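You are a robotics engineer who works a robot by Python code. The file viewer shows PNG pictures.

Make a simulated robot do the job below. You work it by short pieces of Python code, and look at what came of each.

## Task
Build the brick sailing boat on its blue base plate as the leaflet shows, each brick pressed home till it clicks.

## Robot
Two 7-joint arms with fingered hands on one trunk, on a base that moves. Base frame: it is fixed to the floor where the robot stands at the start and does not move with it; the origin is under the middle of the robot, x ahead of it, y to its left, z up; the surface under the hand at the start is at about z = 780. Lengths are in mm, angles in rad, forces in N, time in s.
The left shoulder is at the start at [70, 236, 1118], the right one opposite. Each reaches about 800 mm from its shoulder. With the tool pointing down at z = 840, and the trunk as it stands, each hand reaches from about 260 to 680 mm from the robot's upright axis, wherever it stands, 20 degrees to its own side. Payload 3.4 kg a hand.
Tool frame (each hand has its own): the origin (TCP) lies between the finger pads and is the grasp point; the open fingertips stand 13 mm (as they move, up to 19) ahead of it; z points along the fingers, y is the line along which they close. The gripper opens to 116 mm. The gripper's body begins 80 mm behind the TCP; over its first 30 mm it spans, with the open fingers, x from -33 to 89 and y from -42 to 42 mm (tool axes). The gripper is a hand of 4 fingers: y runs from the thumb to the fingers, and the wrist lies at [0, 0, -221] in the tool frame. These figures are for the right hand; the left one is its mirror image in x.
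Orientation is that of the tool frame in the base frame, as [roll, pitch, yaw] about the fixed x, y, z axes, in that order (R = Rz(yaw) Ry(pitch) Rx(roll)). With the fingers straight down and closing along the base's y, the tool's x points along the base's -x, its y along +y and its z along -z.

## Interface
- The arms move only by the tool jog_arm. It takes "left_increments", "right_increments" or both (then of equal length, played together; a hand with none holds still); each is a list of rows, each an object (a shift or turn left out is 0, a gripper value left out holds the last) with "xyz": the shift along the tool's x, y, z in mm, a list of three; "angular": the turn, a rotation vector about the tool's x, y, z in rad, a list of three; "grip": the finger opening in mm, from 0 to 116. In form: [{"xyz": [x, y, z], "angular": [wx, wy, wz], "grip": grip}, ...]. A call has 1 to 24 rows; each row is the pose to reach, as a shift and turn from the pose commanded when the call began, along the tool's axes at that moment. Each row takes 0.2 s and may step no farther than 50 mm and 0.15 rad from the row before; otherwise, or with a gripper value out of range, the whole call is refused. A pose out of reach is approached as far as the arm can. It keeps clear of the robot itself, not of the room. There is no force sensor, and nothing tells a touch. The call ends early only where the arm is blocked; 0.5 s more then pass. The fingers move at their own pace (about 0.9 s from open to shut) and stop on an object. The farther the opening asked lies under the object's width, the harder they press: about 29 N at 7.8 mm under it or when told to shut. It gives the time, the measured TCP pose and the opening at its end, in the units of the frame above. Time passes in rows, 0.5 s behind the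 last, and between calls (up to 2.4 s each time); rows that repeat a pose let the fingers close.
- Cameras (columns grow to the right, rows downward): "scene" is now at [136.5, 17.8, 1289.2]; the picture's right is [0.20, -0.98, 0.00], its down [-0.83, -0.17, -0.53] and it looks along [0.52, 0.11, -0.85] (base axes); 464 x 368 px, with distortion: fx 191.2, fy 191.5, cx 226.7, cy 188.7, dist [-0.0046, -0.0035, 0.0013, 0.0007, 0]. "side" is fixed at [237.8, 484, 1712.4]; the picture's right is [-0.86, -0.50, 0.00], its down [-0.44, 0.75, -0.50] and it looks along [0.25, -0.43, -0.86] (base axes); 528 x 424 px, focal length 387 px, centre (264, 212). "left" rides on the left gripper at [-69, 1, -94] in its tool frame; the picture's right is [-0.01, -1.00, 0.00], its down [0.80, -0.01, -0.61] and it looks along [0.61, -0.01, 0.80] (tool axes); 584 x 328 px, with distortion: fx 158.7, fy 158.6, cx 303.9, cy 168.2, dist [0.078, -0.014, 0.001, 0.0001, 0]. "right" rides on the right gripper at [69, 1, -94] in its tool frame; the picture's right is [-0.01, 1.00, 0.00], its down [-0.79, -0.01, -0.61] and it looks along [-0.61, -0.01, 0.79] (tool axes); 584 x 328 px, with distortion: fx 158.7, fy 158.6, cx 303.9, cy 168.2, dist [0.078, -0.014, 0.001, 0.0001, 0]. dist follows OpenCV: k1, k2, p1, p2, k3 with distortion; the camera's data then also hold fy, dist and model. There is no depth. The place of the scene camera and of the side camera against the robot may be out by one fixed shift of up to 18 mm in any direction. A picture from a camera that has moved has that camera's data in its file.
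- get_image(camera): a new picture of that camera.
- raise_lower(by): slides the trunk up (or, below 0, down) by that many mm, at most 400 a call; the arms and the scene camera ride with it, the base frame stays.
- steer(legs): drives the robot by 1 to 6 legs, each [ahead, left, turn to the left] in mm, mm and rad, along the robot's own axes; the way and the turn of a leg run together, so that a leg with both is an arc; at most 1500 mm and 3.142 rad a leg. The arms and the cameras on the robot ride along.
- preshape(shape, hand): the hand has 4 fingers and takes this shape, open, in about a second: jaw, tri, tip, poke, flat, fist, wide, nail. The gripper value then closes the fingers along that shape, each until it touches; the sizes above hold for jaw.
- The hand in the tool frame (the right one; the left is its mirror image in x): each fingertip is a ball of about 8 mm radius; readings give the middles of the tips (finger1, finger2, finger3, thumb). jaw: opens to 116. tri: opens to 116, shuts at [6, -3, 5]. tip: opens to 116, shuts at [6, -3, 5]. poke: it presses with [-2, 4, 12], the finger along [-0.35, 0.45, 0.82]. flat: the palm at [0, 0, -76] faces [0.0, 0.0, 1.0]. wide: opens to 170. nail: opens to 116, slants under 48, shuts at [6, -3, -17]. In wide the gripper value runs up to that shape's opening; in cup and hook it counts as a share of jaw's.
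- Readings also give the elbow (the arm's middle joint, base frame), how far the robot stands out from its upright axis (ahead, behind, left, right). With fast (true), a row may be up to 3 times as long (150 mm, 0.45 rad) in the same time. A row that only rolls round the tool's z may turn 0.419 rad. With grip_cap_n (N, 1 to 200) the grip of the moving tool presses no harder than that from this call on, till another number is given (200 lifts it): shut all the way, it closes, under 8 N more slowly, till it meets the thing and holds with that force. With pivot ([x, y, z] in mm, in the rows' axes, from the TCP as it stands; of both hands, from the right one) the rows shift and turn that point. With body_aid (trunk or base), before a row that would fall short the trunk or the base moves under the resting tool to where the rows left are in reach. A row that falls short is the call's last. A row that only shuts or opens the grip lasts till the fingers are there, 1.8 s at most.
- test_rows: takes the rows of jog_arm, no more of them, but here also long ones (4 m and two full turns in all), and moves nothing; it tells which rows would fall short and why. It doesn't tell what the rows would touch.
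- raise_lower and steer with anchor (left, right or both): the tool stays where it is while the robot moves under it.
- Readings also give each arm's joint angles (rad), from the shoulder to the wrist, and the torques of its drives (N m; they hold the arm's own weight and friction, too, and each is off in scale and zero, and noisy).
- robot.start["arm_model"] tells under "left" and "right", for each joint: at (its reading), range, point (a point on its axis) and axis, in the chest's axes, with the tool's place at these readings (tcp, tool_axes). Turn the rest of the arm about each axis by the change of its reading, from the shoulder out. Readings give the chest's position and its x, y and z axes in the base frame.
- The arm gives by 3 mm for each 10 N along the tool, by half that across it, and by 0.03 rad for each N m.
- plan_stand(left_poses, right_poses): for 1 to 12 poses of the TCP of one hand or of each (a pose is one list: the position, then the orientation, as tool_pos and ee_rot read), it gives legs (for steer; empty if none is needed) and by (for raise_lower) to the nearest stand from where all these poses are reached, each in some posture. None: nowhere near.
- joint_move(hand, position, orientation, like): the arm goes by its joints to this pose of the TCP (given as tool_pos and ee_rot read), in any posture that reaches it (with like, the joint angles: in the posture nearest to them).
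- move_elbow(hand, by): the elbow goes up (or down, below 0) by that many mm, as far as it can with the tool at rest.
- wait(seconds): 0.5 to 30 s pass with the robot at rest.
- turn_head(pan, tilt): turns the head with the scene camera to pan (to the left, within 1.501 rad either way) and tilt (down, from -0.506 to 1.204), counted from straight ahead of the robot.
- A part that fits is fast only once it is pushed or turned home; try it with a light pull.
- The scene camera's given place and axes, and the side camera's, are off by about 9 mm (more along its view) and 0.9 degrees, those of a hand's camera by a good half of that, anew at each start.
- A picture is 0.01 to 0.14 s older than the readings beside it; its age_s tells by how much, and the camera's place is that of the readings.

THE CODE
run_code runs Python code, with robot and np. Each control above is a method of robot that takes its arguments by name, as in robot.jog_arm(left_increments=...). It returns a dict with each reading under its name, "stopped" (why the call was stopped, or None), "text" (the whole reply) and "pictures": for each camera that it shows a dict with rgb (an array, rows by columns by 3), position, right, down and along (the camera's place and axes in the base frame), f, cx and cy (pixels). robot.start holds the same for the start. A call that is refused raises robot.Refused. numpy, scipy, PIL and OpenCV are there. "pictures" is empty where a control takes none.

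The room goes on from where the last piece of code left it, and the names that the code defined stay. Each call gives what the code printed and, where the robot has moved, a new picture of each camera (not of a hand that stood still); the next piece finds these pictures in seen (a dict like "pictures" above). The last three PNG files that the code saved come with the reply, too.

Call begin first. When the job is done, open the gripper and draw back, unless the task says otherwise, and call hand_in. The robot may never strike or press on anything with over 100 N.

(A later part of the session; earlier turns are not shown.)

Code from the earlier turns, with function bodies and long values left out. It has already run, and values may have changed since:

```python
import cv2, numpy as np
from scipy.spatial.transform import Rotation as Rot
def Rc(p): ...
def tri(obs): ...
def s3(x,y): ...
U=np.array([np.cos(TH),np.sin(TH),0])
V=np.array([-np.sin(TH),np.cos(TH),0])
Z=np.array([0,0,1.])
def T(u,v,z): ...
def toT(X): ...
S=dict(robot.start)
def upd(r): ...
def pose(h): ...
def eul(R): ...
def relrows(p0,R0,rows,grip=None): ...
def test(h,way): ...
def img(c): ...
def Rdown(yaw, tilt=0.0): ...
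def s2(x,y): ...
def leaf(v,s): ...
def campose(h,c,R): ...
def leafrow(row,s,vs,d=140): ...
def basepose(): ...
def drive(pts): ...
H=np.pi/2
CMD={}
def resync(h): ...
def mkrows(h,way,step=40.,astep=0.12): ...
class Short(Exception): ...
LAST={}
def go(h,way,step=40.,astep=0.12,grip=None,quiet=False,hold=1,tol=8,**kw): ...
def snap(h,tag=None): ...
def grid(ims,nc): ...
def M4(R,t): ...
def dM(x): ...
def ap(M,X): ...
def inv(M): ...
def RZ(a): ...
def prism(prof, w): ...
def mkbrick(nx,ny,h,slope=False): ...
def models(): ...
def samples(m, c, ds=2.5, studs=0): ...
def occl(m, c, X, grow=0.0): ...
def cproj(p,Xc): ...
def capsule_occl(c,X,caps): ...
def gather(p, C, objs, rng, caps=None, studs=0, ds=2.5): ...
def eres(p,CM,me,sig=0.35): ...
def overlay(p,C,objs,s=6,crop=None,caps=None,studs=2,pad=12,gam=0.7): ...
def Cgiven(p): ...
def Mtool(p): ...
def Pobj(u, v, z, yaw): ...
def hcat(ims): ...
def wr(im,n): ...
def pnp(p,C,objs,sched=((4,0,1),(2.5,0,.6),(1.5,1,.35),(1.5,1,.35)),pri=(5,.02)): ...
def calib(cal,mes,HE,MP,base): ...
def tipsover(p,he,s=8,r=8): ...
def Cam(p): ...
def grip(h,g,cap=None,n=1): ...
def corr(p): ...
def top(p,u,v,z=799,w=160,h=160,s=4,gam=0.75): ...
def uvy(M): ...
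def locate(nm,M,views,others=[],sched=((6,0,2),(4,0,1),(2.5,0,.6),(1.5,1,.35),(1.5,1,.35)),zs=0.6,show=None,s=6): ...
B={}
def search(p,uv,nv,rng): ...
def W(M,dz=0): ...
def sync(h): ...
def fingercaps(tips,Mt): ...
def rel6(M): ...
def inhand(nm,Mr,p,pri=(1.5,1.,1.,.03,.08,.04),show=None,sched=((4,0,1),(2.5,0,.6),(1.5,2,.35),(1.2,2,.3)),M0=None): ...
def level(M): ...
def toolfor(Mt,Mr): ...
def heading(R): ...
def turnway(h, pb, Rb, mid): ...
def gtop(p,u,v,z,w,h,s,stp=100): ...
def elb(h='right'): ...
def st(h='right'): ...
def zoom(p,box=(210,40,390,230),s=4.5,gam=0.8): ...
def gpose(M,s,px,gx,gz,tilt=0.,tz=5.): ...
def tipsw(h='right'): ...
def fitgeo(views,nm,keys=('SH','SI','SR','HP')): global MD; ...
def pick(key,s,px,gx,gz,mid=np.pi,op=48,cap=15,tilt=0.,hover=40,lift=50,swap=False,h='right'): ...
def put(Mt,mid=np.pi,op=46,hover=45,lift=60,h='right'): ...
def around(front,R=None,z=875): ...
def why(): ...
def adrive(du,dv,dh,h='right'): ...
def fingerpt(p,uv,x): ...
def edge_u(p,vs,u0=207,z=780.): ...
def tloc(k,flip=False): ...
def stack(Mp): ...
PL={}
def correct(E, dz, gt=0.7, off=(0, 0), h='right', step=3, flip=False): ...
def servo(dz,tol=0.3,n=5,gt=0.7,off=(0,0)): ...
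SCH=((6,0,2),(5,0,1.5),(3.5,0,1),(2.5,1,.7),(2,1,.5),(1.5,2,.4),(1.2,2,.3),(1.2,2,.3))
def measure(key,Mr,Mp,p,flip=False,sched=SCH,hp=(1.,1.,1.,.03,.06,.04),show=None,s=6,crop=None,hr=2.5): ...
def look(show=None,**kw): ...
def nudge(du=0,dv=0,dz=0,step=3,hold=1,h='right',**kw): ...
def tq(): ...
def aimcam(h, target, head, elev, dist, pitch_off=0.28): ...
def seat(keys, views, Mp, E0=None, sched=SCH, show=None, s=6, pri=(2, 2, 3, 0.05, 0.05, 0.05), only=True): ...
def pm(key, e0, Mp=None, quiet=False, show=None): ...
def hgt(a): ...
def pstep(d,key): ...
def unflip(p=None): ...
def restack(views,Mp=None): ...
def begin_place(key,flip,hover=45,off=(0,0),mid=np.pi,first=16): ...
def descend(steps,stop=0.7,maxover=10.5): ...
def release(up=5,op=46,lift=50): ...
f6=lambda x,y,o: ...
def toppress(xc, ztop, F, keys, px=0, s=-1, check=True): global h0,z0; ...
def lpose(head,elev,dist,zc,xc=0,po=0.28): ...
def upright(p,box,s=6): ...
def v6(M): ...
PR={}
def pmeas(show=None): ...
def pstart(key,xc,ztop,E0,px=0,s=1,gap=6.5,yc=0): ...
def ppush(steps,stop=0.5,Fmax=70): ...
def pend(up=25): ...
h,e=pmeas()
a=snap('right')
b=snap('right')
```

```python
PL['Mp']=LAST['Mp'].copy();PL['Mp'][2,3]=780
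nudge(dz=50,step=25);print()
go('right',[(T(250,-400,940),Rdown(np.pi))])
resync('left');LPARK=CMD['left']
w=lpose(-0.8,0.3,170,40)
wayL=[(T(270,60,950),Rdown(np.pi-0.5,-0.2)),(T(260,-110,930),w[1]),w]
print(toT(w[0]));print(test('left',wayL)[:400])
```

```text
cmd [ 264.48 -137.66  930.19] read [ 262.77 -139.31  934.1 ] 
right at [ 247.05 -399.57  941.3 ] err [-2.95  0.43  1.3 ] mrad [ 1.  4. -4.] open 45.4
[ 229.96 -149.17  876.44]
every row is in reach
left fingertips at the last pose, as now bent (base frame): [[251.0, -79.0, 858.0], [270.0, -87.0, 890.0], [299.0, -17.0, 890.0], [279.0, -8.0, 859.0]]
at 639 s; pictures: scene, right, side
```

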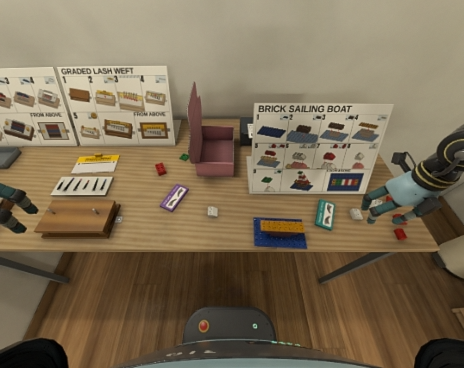

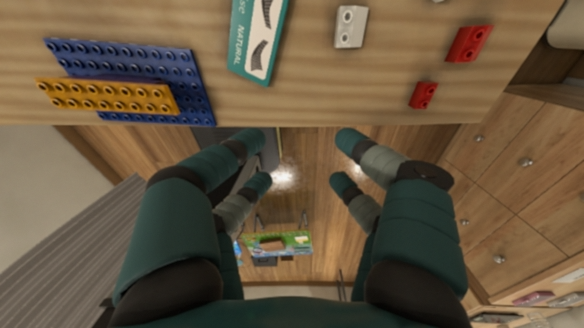

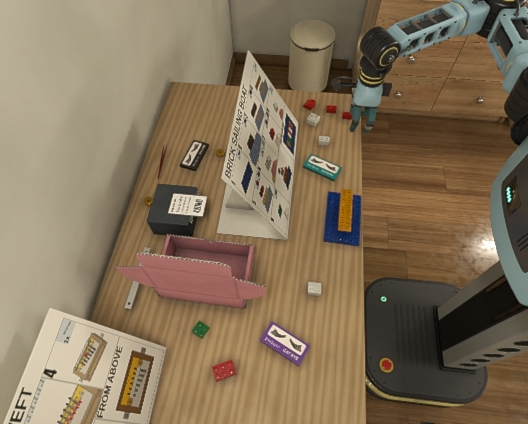

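```python
go('left',wayL)
l2=snap('left');E=seat(['or'],[l2],PL['Mp'],show='c.png',s=4)
wr(upright(l2,(200,30,420,190),5),'b.png')
```

```text
left at [ 231.27 -149.08  878.4 ] err [1.31 0.08 1.96] mrad [1. 1. 5.] open 59.4
seat or [ 0.17  0.23  0.03  1.06 -0.09 -0.38]
  res [[0.27, 0.15, 0.38, 0.16, 0.19]]
  plate [ 260.4  -182.64  779.76   -2.13]
at 644 s; pictures: scene, left, side, c.png, b.png
```

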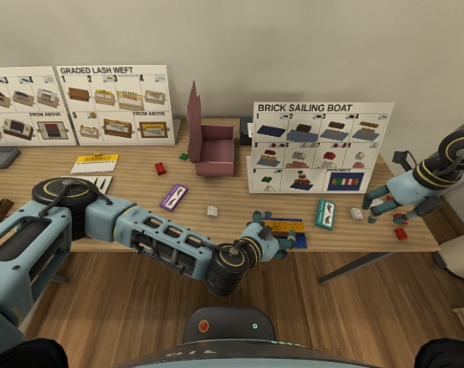

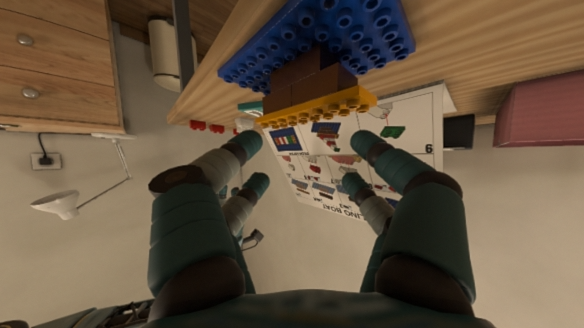

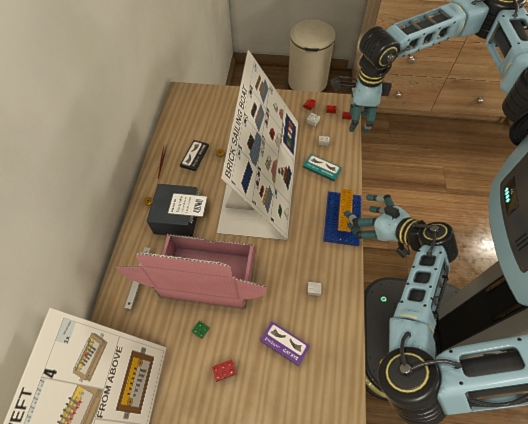

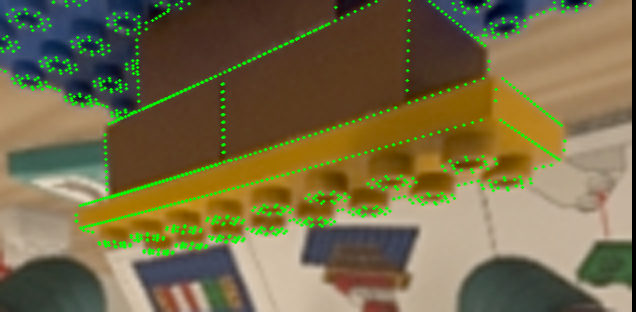

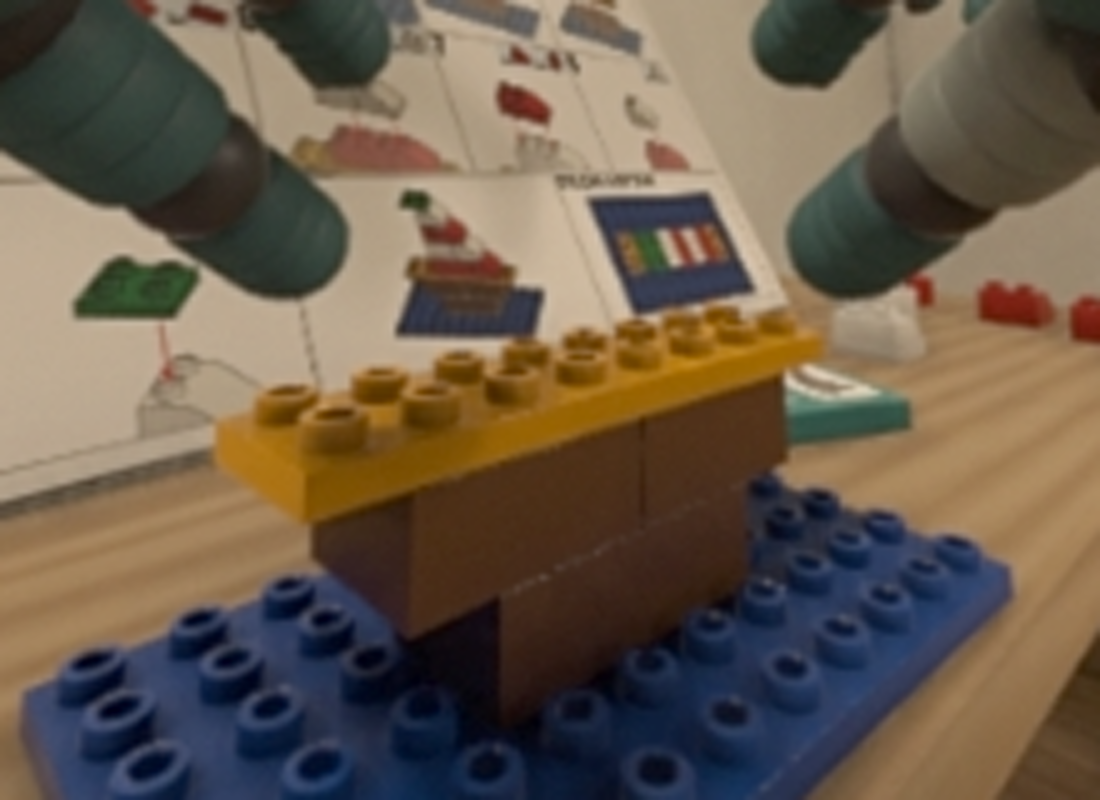

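```python
go('left',[wayL[1],wayL[0],(T(250,250,1000),Rdown(np.pi))])
go('right',[(T(262,-184,900),Rdown(H-0.04))])
pstart('or',0,51.2,[0,0,0,1,0,0],gap=4,yc=5.0)
ppush([5,4,4,3,3,3],Fmax=58,stop=-1);pmeas('d.png');
```

```text
left at [ 251.33  250.75 1001.7 ] err [1.33 0.75 1.7 ] mrad [-2.  2.  3.] open 59.4
right at [ 260.69 -184.76  900.3 ] err [-1.31 -0.76  0.3 ] mrad [-2.  3. -2.] open 45.4
grip 0.0 [[18.4, 5.7, 4.7], [-19.0, 4.0, 5.1], [-18.9, -6.5, 5.3], [17.7, -5.0, 4.9]]
start [ 0.35  5.25 73.66] want [ 0.   5.  73.2] E [ 0.21  2.3   2.67 54.87  1.55 -0.8 ]
     tq [12.55, 0.48, 3.49, 0.95] tips [4.6 4.6 3.7 3.8]
  cmd [ 268.63 -182.68  848.07] read [ 267.15 -185.68  849.1 ] 
    h [ 0.99  6.5  69.45] E [ 0.15  2.38  1.84 53.54  1.73 -1.3 ] F 3     tq [12.36, -0.16, 3.33, 1.48] tips [4.6 4.6 3.7 3.8]
  cmd [ 268.63 -182.68  844.07] read [ 268.34 -183.15  848.9 ] 
    h [-1.68  7.1  67.68] E [ 1.14  1.9   1.65 52.29  1.84 -0.84] F 10     tq [9.83, -0.12, 1.45, 0.21] tips [5.8 5.8 3.7 2.9]
  cmd [ 268.63 -182.68  840.07] read [ 268.79 -183.12  846.9 ] 
    h [-1.63  7.77 66.78] E [ 2.58  2.1   4.05 52.54  0.58 -0.27] F 20     tq [6.75, 0.07, -0.23, 0.19] tips [5.8 5.8 3.7 3.3]
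  cmd [ 268.63 -182.68  837.07] read [ 268.83 -183.03  846.7 ] 
    h [-1.79  7.83 66.6 ] E [ 3.1   2.12  4.08 52.68  1.42 -0.75] F 30     tq [3.78, -0.4, -1.87, 0.51] tips [5.8 5.8 3.7 3. ]
  cmd [ 268.63 -182.68  834.07] read [ 270.04 -184.53  846.3 ] 
    h [ 0.35  7.92 66.35] E [ 3.58  2.    3.34 52.14  0.93 -0.61] F 39     tq [0.1, -0.41, -3.73, -0.21] tips [5.8 5.8 3.7 2.5]
  cmd [ 268.63 -182.68  831.07] read [ 270.17 -184.48  846.  ] 
    h [ 0.25  8.09 65.89] E [ 3.51  2.02  1.75 52.29  1.95 -0.98] F 47     tq [-1.29, -0.84, -5.02, -0.25] tips [5.8 5.8 3.6 2.5]
at 661 s; pictures: scene, right, left, side, d.png
```

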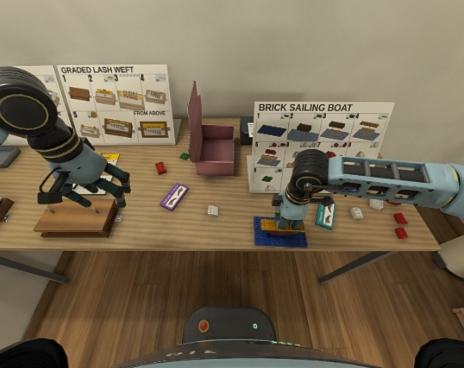

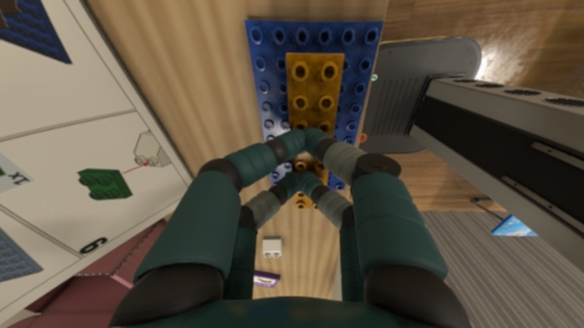

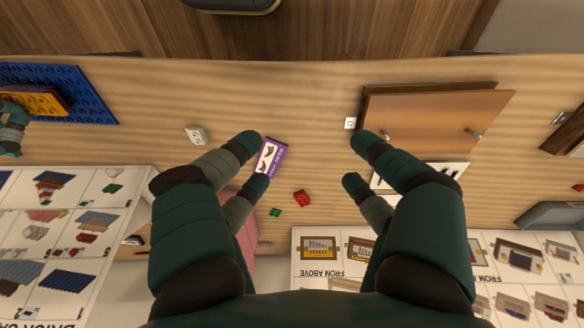

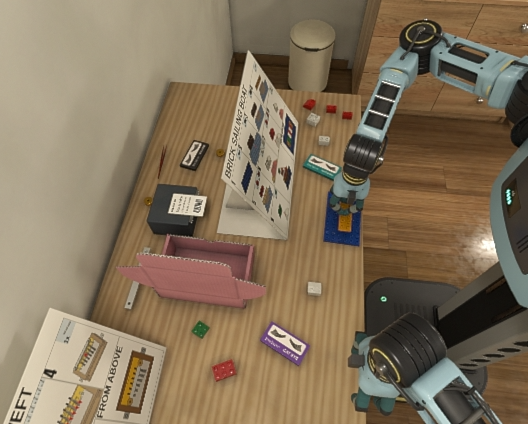

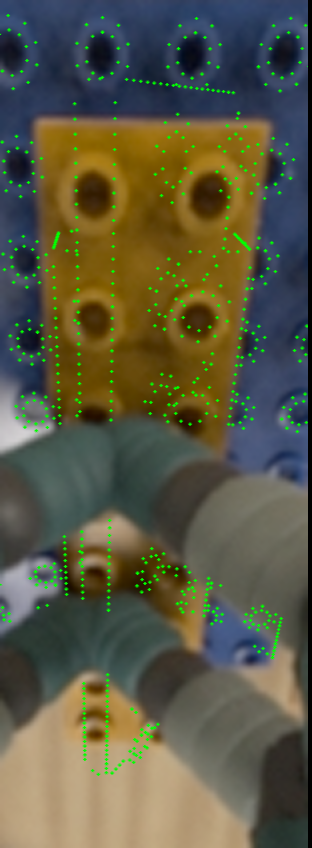

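```python
PR['E']=np.zeros(6);print(pmeas())
pend(25);grip('right',46)
a=snap('right');go('right',[(CMD['right'][0]+45*V+5*Z-6*U,None)],step=20);b=snap('right')
E=seat(['or'],[a,b],PL['Mp'],sched=SCH[2:],show='c.png',s=3)
```

```text
(array([ 0.22,  7.88, 66.09]), array([ 0.1 ,  0.47,  0.4 ,  0.79,  0.22, -0.13]))
  cmd [ 268.63 -182.68  849.3 ] read [ 269.51 -183.98  851.1 ] 
  cmd [ 268.63 -182.68  874.3 ] read [ 268.53 -183.23  876.1 ] 
grip 45.1 [[19.2, 30.8, 5.2], [-19.8, 31.0, 5.4], [-18.8, -30.2, 5.0], [19.1, -31.2, 4.8]]
right at [ 263.66 -137.73  880.  ] err [ 1.03 -0.05  0.7 ] mrad [-3.  2. -1.] open 45.1
seat or [ 0.15 -0.02 -0.07  0.96  0.23  0.07]
  res [[0.15, 0.12], [0.16, 0.19]]
  plate [ 263.3  -182.67  780.07   -2.19]
at 667 s; pictures: scene, right, side, c.png
```

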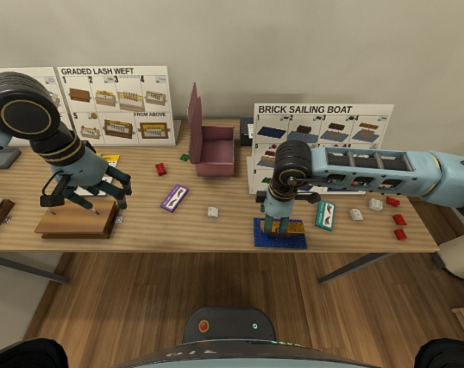

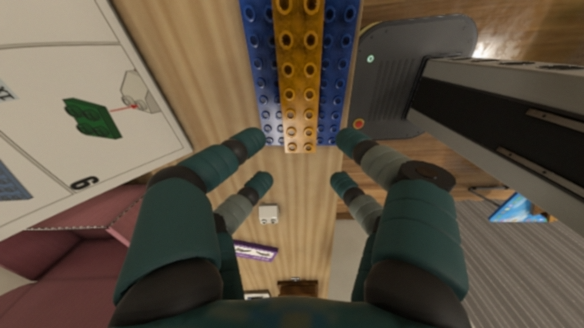

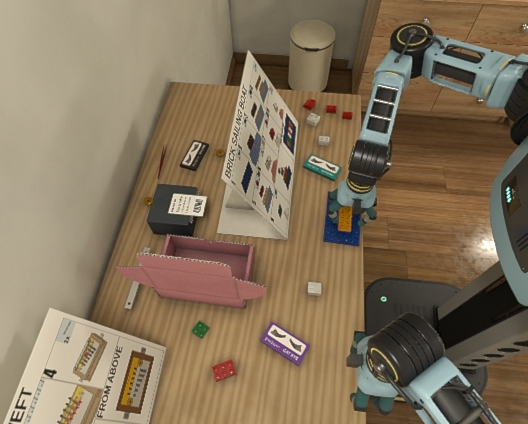

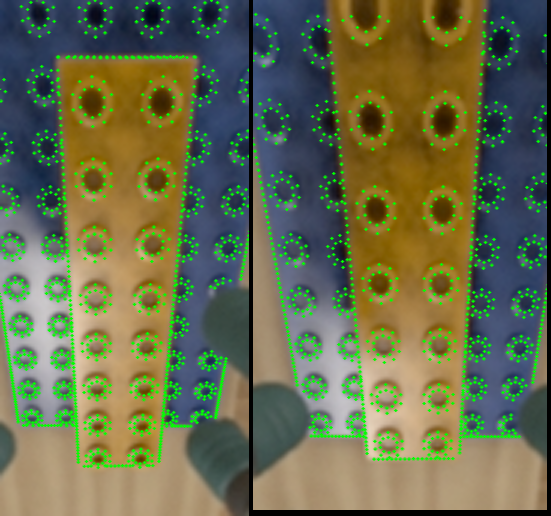

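```python
PL['Mp']=LAST['Mp'].copy();PL['Mp'][2,3]=780
nudge(dz=60,step=30);print()
go('right',[(T(170,-330,1000),Rdown(np.pi-0.5))])
print({k:v for k,v in S.items() if 'out' in k or 'stand' in k})
drive([(-25,10,0)]);resync('right');resync('left');st('left');st('right')
w=[(T(450,260,960),Rdown(np.pi))]
print(test('left',w)[:300])
```

```text
cmd [ 262.63 -137.68  939.3 ] read [ 262.83 -138.14  939.4 ] 
right at [ 171.66 -331.78 1002.5 ] err [ 1.66 -1.78  2.5 ] mrad [-2.  1. -0.] open 45.1
{'stands out': [425.0, 263.0, 561.0, 577.0], "right joints allow a turn about the tool's z of": [0.0, 0.0], 'right hand out of reach, approached as far as the arm can': 'row 2 (row 2: joint 4 at its end (1 is at the shoulder); short by 20.0 mm and 0.0 rad)', "left joints allow a turn about the tool's z of": [2.269, -3.665]}
base [-21.17  14.08   0.  ]
tcp [ 350.62  294.8  1002.2 ] elbow [ 135.17  511.74 1195.5 ] q [1.768, 1.339, -1.623, 2.218, 1.693, -1.656, -0.691] chest z 1178.1
tcp [ 269.46 -286.12 1000.8 ] elbow [  52.5  -496.55 1185.3 ] q [1.567, 1.663, -1.37, 2.513, -1.407, 1.689, -0.204] chest z 1178.1
every row is in reach
left fingertips at the last pose, as now bent (base frame): [[308.0, 375.0, 955.0], [343.0, 390.0, 955.0], [313.0, 459.0, 955.0], [278.0, 444.0, 956.0]]
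at 673 s; pictures: scene, right, left, side
```

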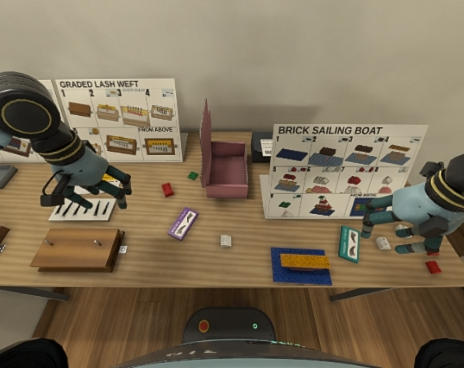

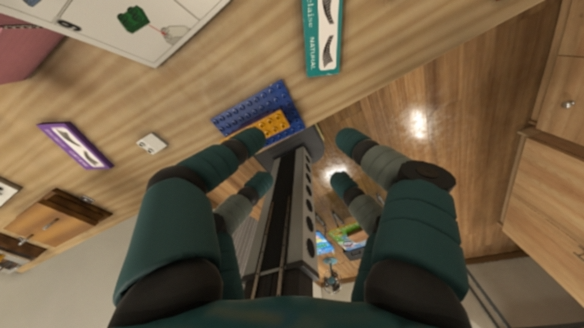

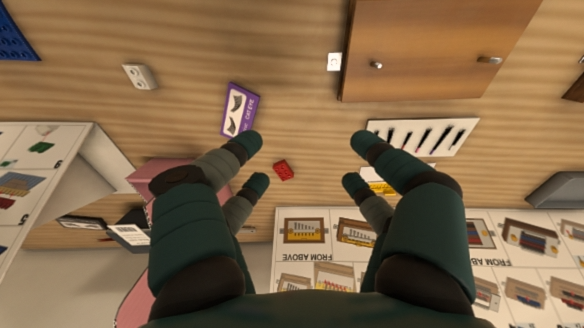

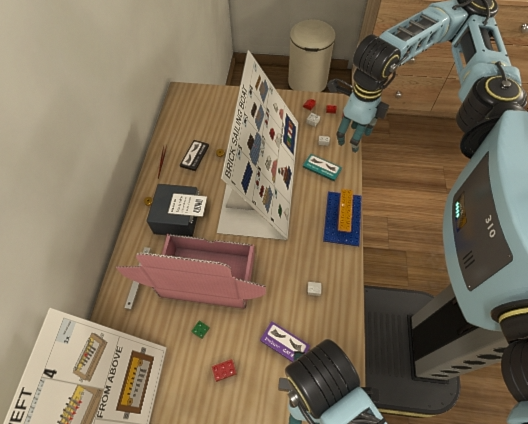

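```python
go('left',[(T(545,235,880),Rdown(np.pi))],step=30)
a=snap('left');wr(top(a,540,200,799,200,200,4),'b.png');st('left')
```

```text
left at [545.01 234.31 878.9 ] err [ 0.01 -0.69 -1.1 ] mrad [-1.  3.  3.] open 59.4
tcp [545.01 234.31 878.9 ] elbow [ 286.36  386.   1151.1 ] q [1.473, 0.621, -1.663, 1.244, 1.545, -1.407, -0.946] chest z 1177.3
at 676 s; pictures: scene, left, side, b.png
```

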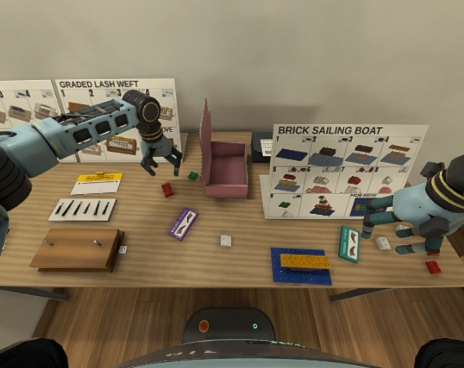

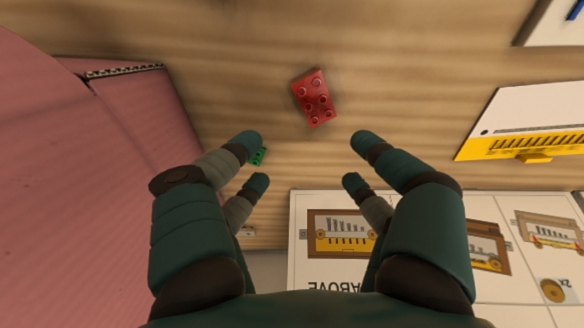

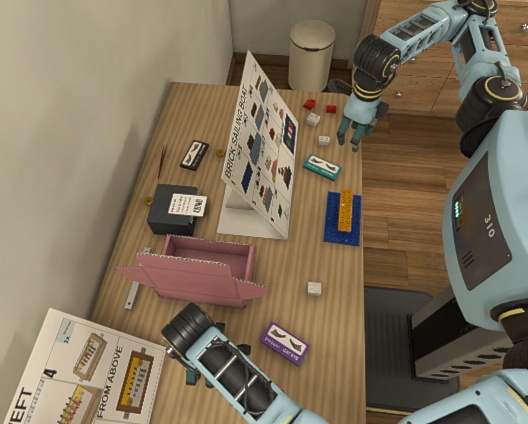

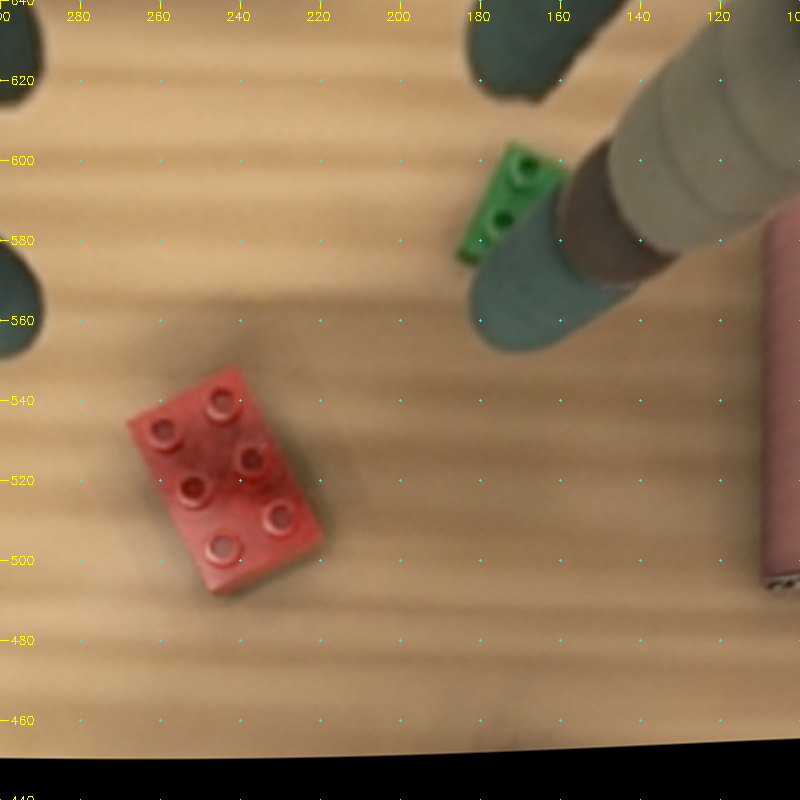

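```python
B['r23']=locate('b3',Pobj(520,244,780,np.radians(117)),[a],show='c.png')
pick('r23',1,0,0,12.5,op=52,cap=15,h='left')
```

```text
b3 [520.75 244.26 779.58 116.88] med res [0.2] dv [-0.   -0.    0.42]
left at [520.04 245.34 836.8 ] err [-0.71  1.08 -0.28] mrad [ 6.  3. -4.] open 51.3
b3 [519.84 244.83 779.84 116.37] med res [0.17] dv [ 0.    0.   -0.58]
left at [517.78 246.42 797.7 ] err [-2.06  1.58  0.36] mrad [-1. -5. -1.] open 51.5
inhand [ 1.05  0.47 17.24] change [-0.02  1.8   0.63] [-0.36  0.38  0.32] res 0.13
grip 29.2 [[-19.0, 22.5, 4.1], [18.7, 21.0, 4.2], [18.3, -21.1, 3.8], [-18.4, -19.8, 4.2]]
left at [518.58 244.23 848.6 ] err [-1.26 -0.61  1.26] mrad [-4.  4. -6.] open 29.2
inhand [ 1.62  0.47 16.4 ] change [ 0.55 -0.01  0.85] [ 0.9  -0.24  0.91] res 0.13
[[-19.0, 22.5, 4.1], [18.7, 21.0, 4.2], [18.3, -21.1, 3.8], [-18.4, -19.8, 4.2]]
tcp [518.58 244.23 848.6 ] elbow [ 271.18  404.14 1147.9 ] q [1.445, 0.705, -1.728, 1.37, 1.527, -1.318, -0.443] chest z 1179.5
at 682 s; pictures: scene, left, side, c.png, b.png
```

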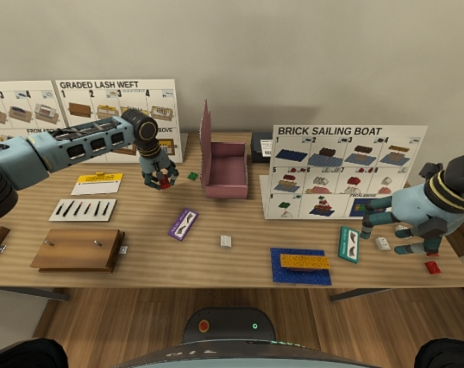

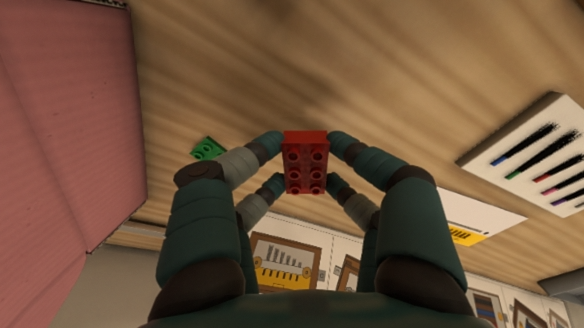

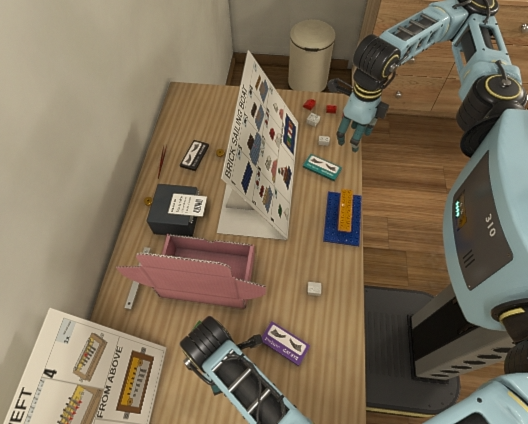

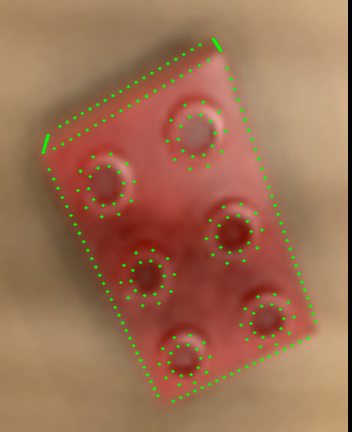

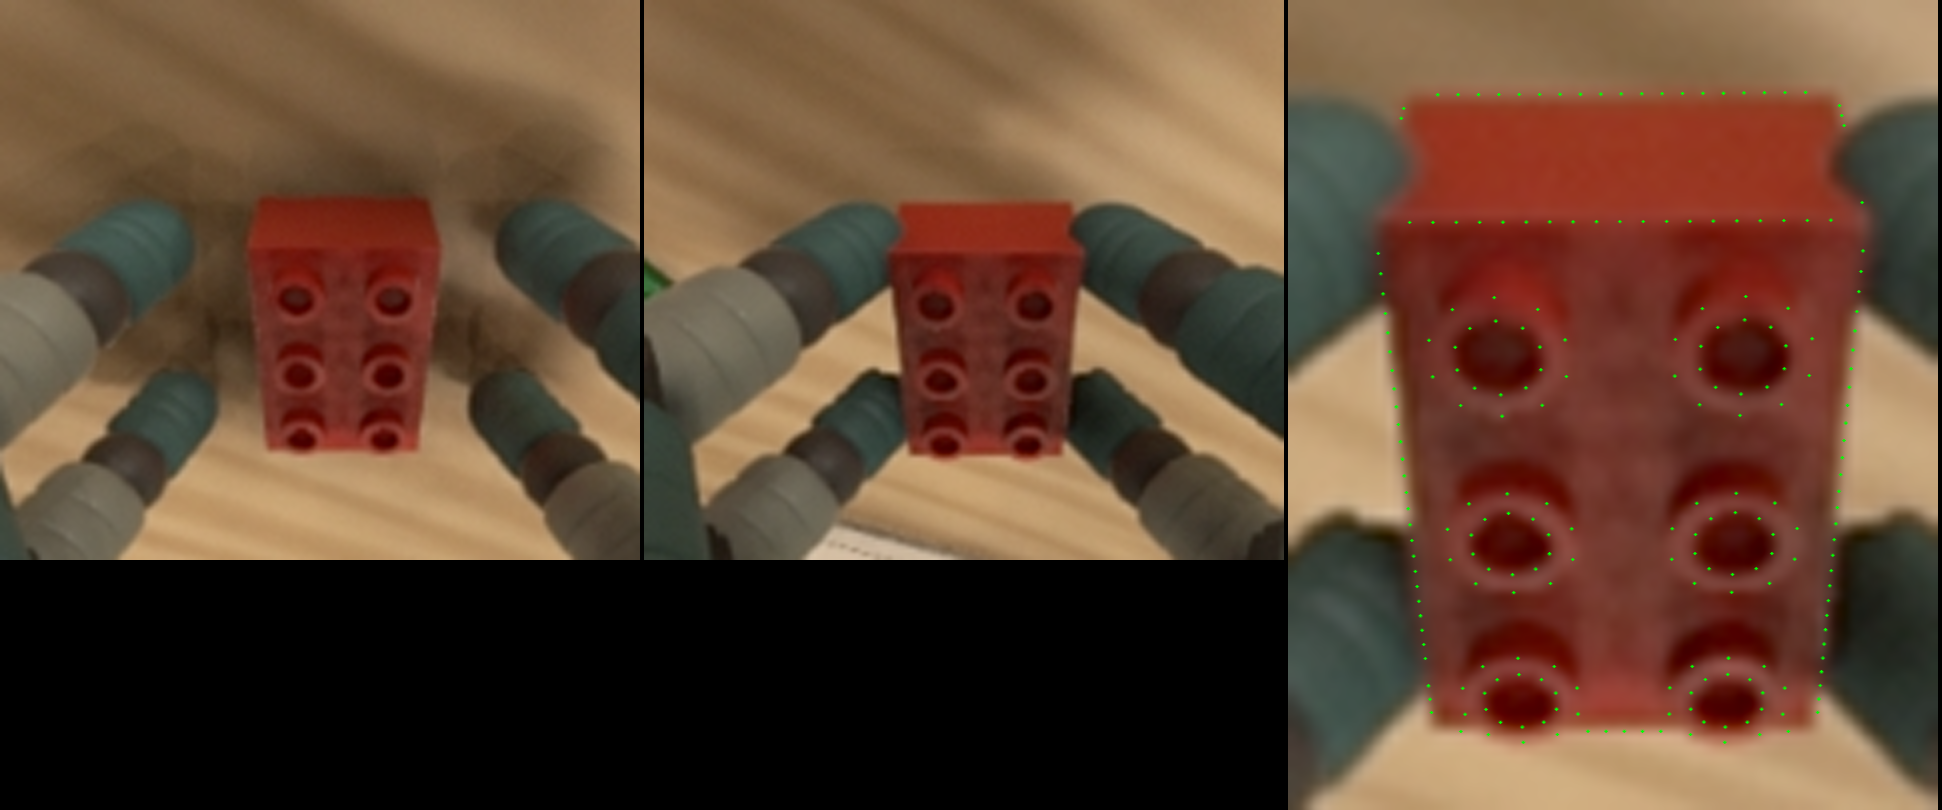

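```python
go('left',[(T(430,235,880),None),(T(350,150,890),Rdown(np.pi))],step=30)
print(test('left',[(T(345,-40,850),Rdown(np.pi)),(T(345,-40,797),Rdown(np.pi))])[:200])
put(Pobj(345,-40,780,H),h='left',hover=60)
```

```text
left at [348.16 151.25 891.4 ] err [-1.84  1.25  1.4 ] mrad [-4.  5. -6.] open 29.2
every row is in reach
left fingertips at the last pose, as now bent (base frame): [[325.0, 72.0, 792.0], [360.0, 88.0, 792.0], [343.0, 126.0, 792.0], [308.0, 110.0, 792.0]]
left at [340.59 -39.49 855.4 ] err [-2.8 -0.  -1. ] mrad [-1.  4.  1.] open 29.2
inhand [ 2.01  0.36 16.41] change [ 0.39  0.1  -0.02] [ 0.01 -0.6  -0.36] res 0.11
left at [342.97 -39.53 796.7 ] err [-0.03  0.07  0.79] mrad [-4.  0.  3.] open 29.1
grip 45.8 [[-19.0, 31.4, 4.4], [19.0, 31.4, 4.1], [18.7, -31.7, 5.2], [-19.8, -31.0, 4.3]]
left at [344.62 -40.24 855.2 ] err [ 1.62 -0.64 -1.21] mrad [-6.  0.  3.] open 44.9
b3 [344.82 -40.52 779.86  90.18] med res [0.16, 0.19] dv [ 0.17 -0.19 -0.27 -0.17  0.19  0.42]
tcp [344.62 -40.24 855.2 ] elbow [ 318.95  259.74 1138.  ] q [1.431, 0.136, -1.749, 1.7, 1.403, -1.389, 0.0] chest z 1179.2
at 692 s; pictures: scene, left, side, c.png
```

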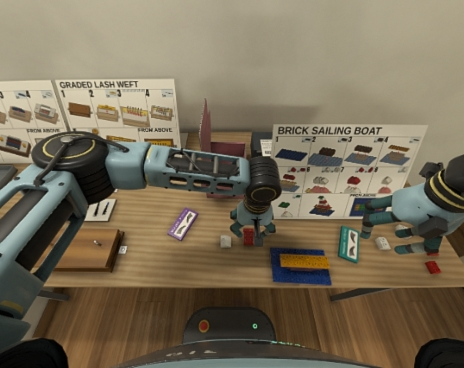

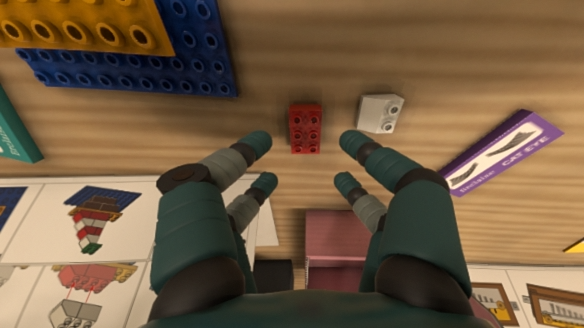

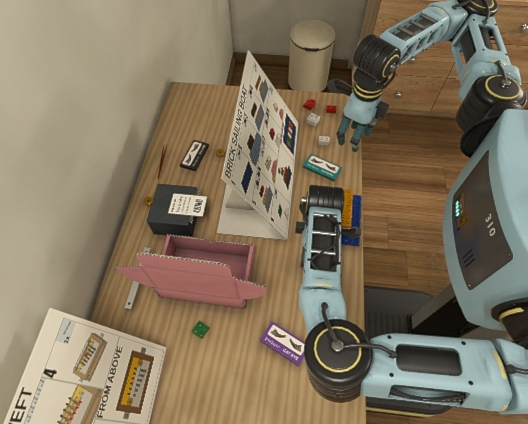

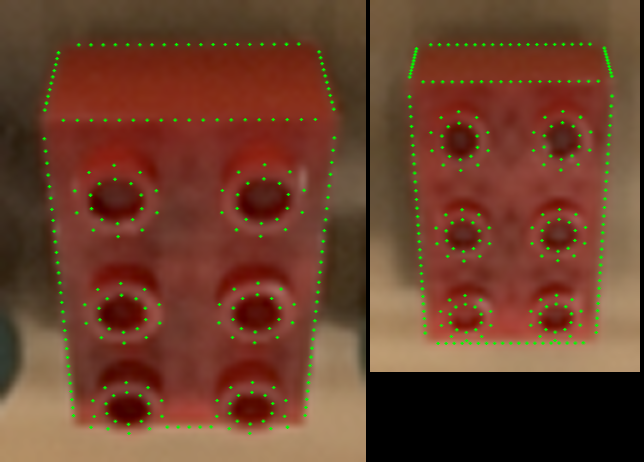

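```python
go('left',[(T(345,-40,890),None),(T(340,170,890),None),(T(450,230,890),None)],step=35)
Rg=Rot.from_rotvec(-0.12*U).as_matrix()@Rdown(np.radians(156))
print('wrist offset',toT(-221*Rg[:,2]))
go('left',[(T(580,195,850),Rg)],step=25,grip=70)
a=snap('left');wr(top(a,585,160,786,160,160,4),'b.png');st('left')
B['gr']=locate('p2',Pobj(588,158,780,np.radians(66)),[a],sched=((9,0,3),)+SCH,show='c.png')
```

```text
left at [447.41 228.71 891.1 ] err [-2.59 -1.29  1.1 ] mrad [-6.  0.  3.] open 44.9
wrist offset [  0.    26.46 219.41]
left at [580.07 194.26 850.  ] err [ 0.07 -0.74  0.  ] mrad [-2.  0. -1.] open 70.3
tcp [580.07 194.26 850.  ] elbow [ 302.67  338.53 1131.7 ] q [1.401, 0.429, -1.637, 0.925, 1.639, -1.311, -1.517] chest z 1177.3
p2 [592.92 161.17 779.89  64.35] med res [0.28] dv [-0.   -0.    0.11]
at 697 s; pictures: scene, left, side, b.png, c.png
```

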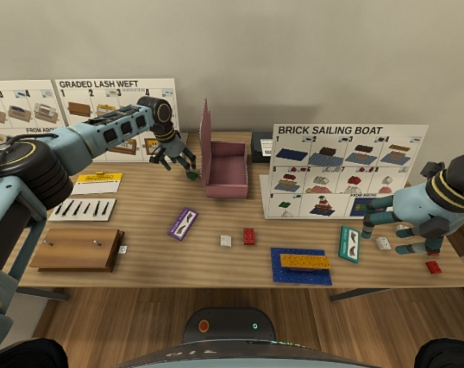

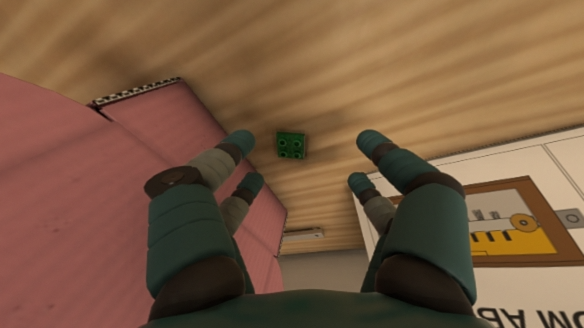

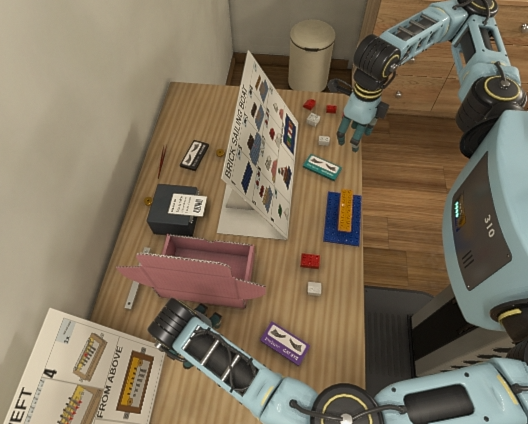

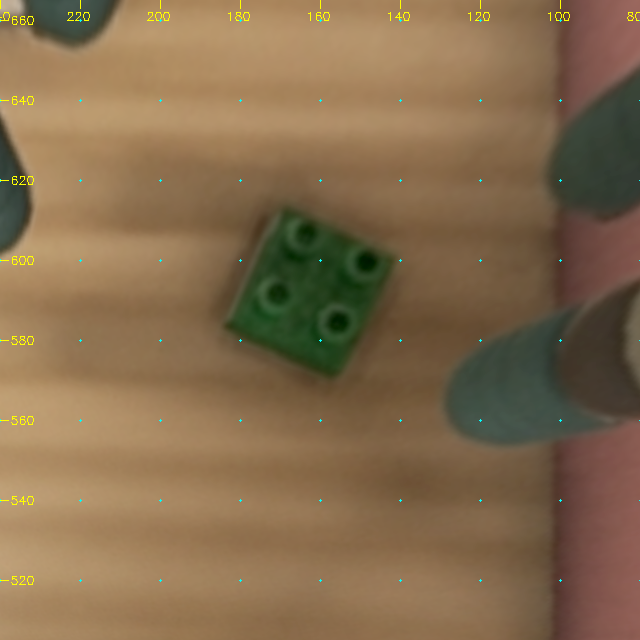

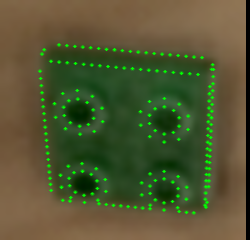

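```python
grip('left',0,cap=6);upd(robot.wait(seconds=0.5))
tp=np.array(S['left_fingertips']);print(tp)
pp=tp[tp[:,0]>0].mean(0);print(pp)
Rg=Rot.from_rotvec(-0.10*U).as_matrix()@Rdown(np.radians(154.4))
def tcp_for(c,R,pp): return c-R@pp
g0=B['gr'][:3,3].copy();g0[2]=780
go('left',[(tcp_for(g0+32*Z,Rg,pp),Rg)],step=12)
a=snap('left');B['gr']=locate('p2',B['gr'],[a],show='c.png');Mr=inv(Mtool(a))@B['gr'];print(Mr[:3,3],pp)
wr(zoom(a,(230,90,370,230),6),'b.png')
```

```text
grip 0.0 [[-19.2, 7.3, 5.1], [19.4, 6.3, 4.0], [18.2, -6.2, 3.9], [-18.8, -4.1, 5.4]]
[[-19.2   7.3   5.1]
 [ 19.4   6.3   4. ]
 [ 18.2  -6.2   3.9]
 [-18.8  -4.1   5.4]]
[18.8   0.05  3.95]
left at [574.86 169.94 815.6 ] err [-1.12  0.24  0.49] mrad [-0.  0.  1.] open 0.0
p2 [573.72 160.12 779.87  85.72] med res [0.72] dv [ 0.   -0.    0.02]
[ 1.64  6.08 36.53] [18.8   0.05  3.95]
at 702 s; pictures: scene, left, side, c.png, b.png
```

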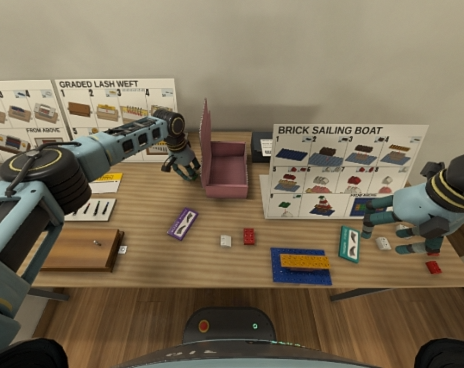

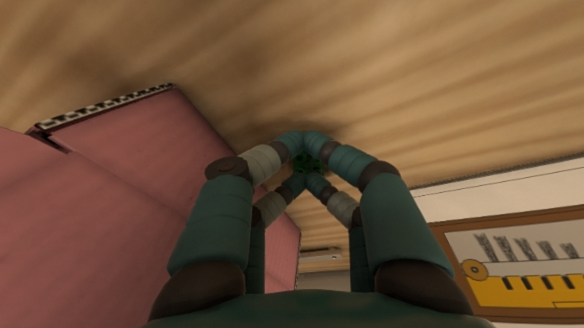

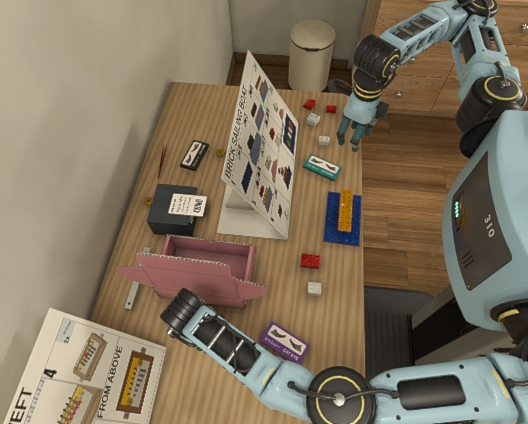

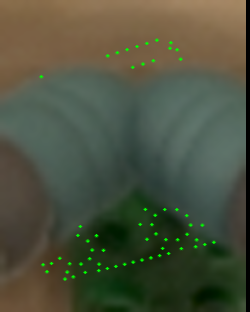

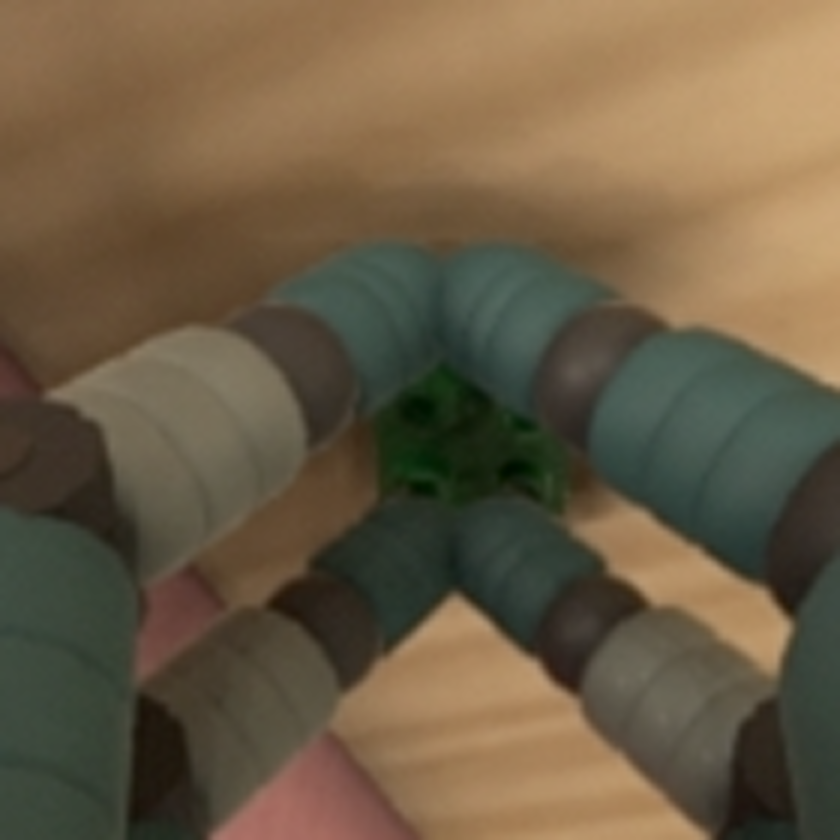

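```python
B['gr']=Pobj(592.9,161.2,779.9,np.radians(64.4))
def tql(): print('   tq',S['left_joint torques'][:4],'pair z',round((pose('left')[0]+pose('left')[1]@pp)[2],1))
tql()
go('left',[(tcp_for(g0+22*Z,Rg,pp),Rg)],step=5);tql()
for dz in (19,16.5):
    go('left',[(tcp_for(g0+dz*Z,Rg,pp),Rg)],step=2);tql()
a=snap('left')
go('left',[(tcp_for(g0+16.5*Z+T(-25,25,0),Rg,pp),Rg)],step=6);tql()
b=snap('left');wr(hcat([zoom(a,(250,110,360,220),6),zoom(b,(250,110,360,220),6)]),'b.png')
```

```text
tq [16.75, 0.7, 4.77, 0.52] pair z 812.5
left at [577.04 169.44 805.2 ] err [ 1.06 -0.25  0.09] mrad [-1. -3.  4.] open 0.0
   tq [15.84, 0.58, 5.04, 0.35] pair z 802.1
left at [576.19 169.48 804.1 ] err [ 0.2  -0.22  1.99] mrad [-1. -4.  2.] open 0.0
   tq [15.58, 1.44, 4.09, 0.83] pair z 801.1
left at [576.27 169.66 803.6 ] err [ 0.28 -0.03  3.99] mrad [-1. -7.  3.] open 0.0
   tq [11.35, 0.2, 2.77, 1.54] pair z 800.6
left at [550.21 194.65 801.5 ] err [-0.78 -0.04  1.89] mrad [-7. -7.  2.] open 0.0
   tq [11.45, 2.21, 2.72, 0.59] pair z 798.6
at 706 s; pictures: scene, left, side, b.png
```

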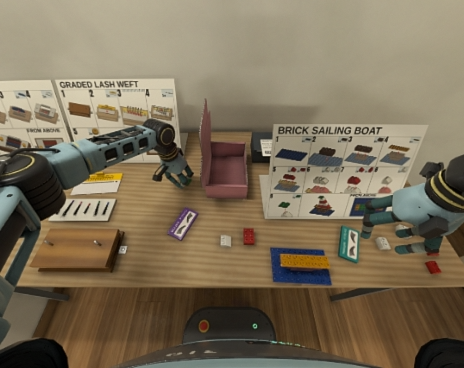

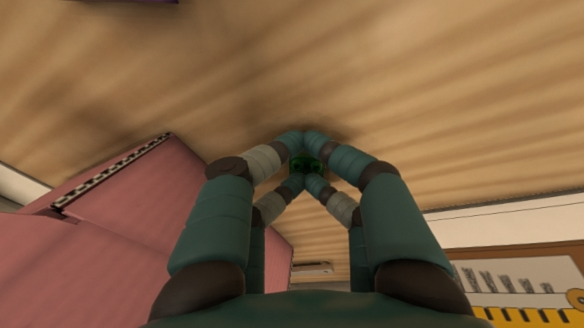

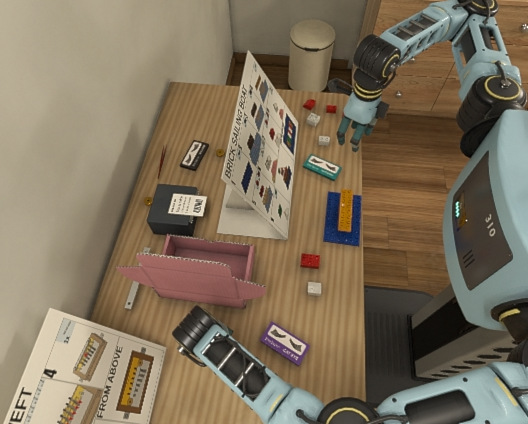

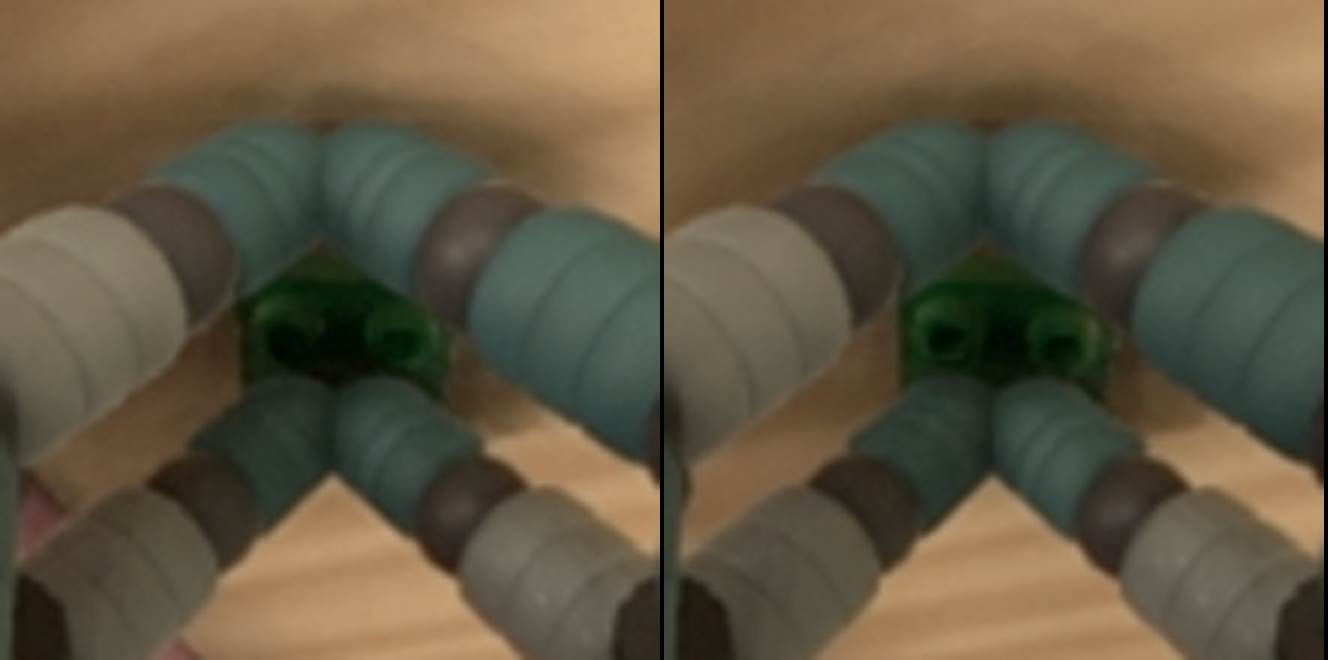

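```python
R180=Rdown(np.pi)
go('left',[(tcp_for(T(530,225,796.7),Rg,pp),Rg),(tcp_for(T(480,240,796.7),R180,pp),R180)],step=8,astep=0.05);tql()
b=snap('left');wr(zoom(b,(250,110,360,220),6),'b.png')
sc_=img('scene');wr(top(sc_,340,230,785,300,300,3),'c.png')
```

```text
left at [460.36 239.37 802.6 ] err [-0.84 -0.68  1.95] mrad [-1. -1. -0.] open 0.0
   tq [11.32, 1.37, 4.79, 0.88] pair z 798.7
at 710 s; pictures: scene, left, side, b.png, c.png
```

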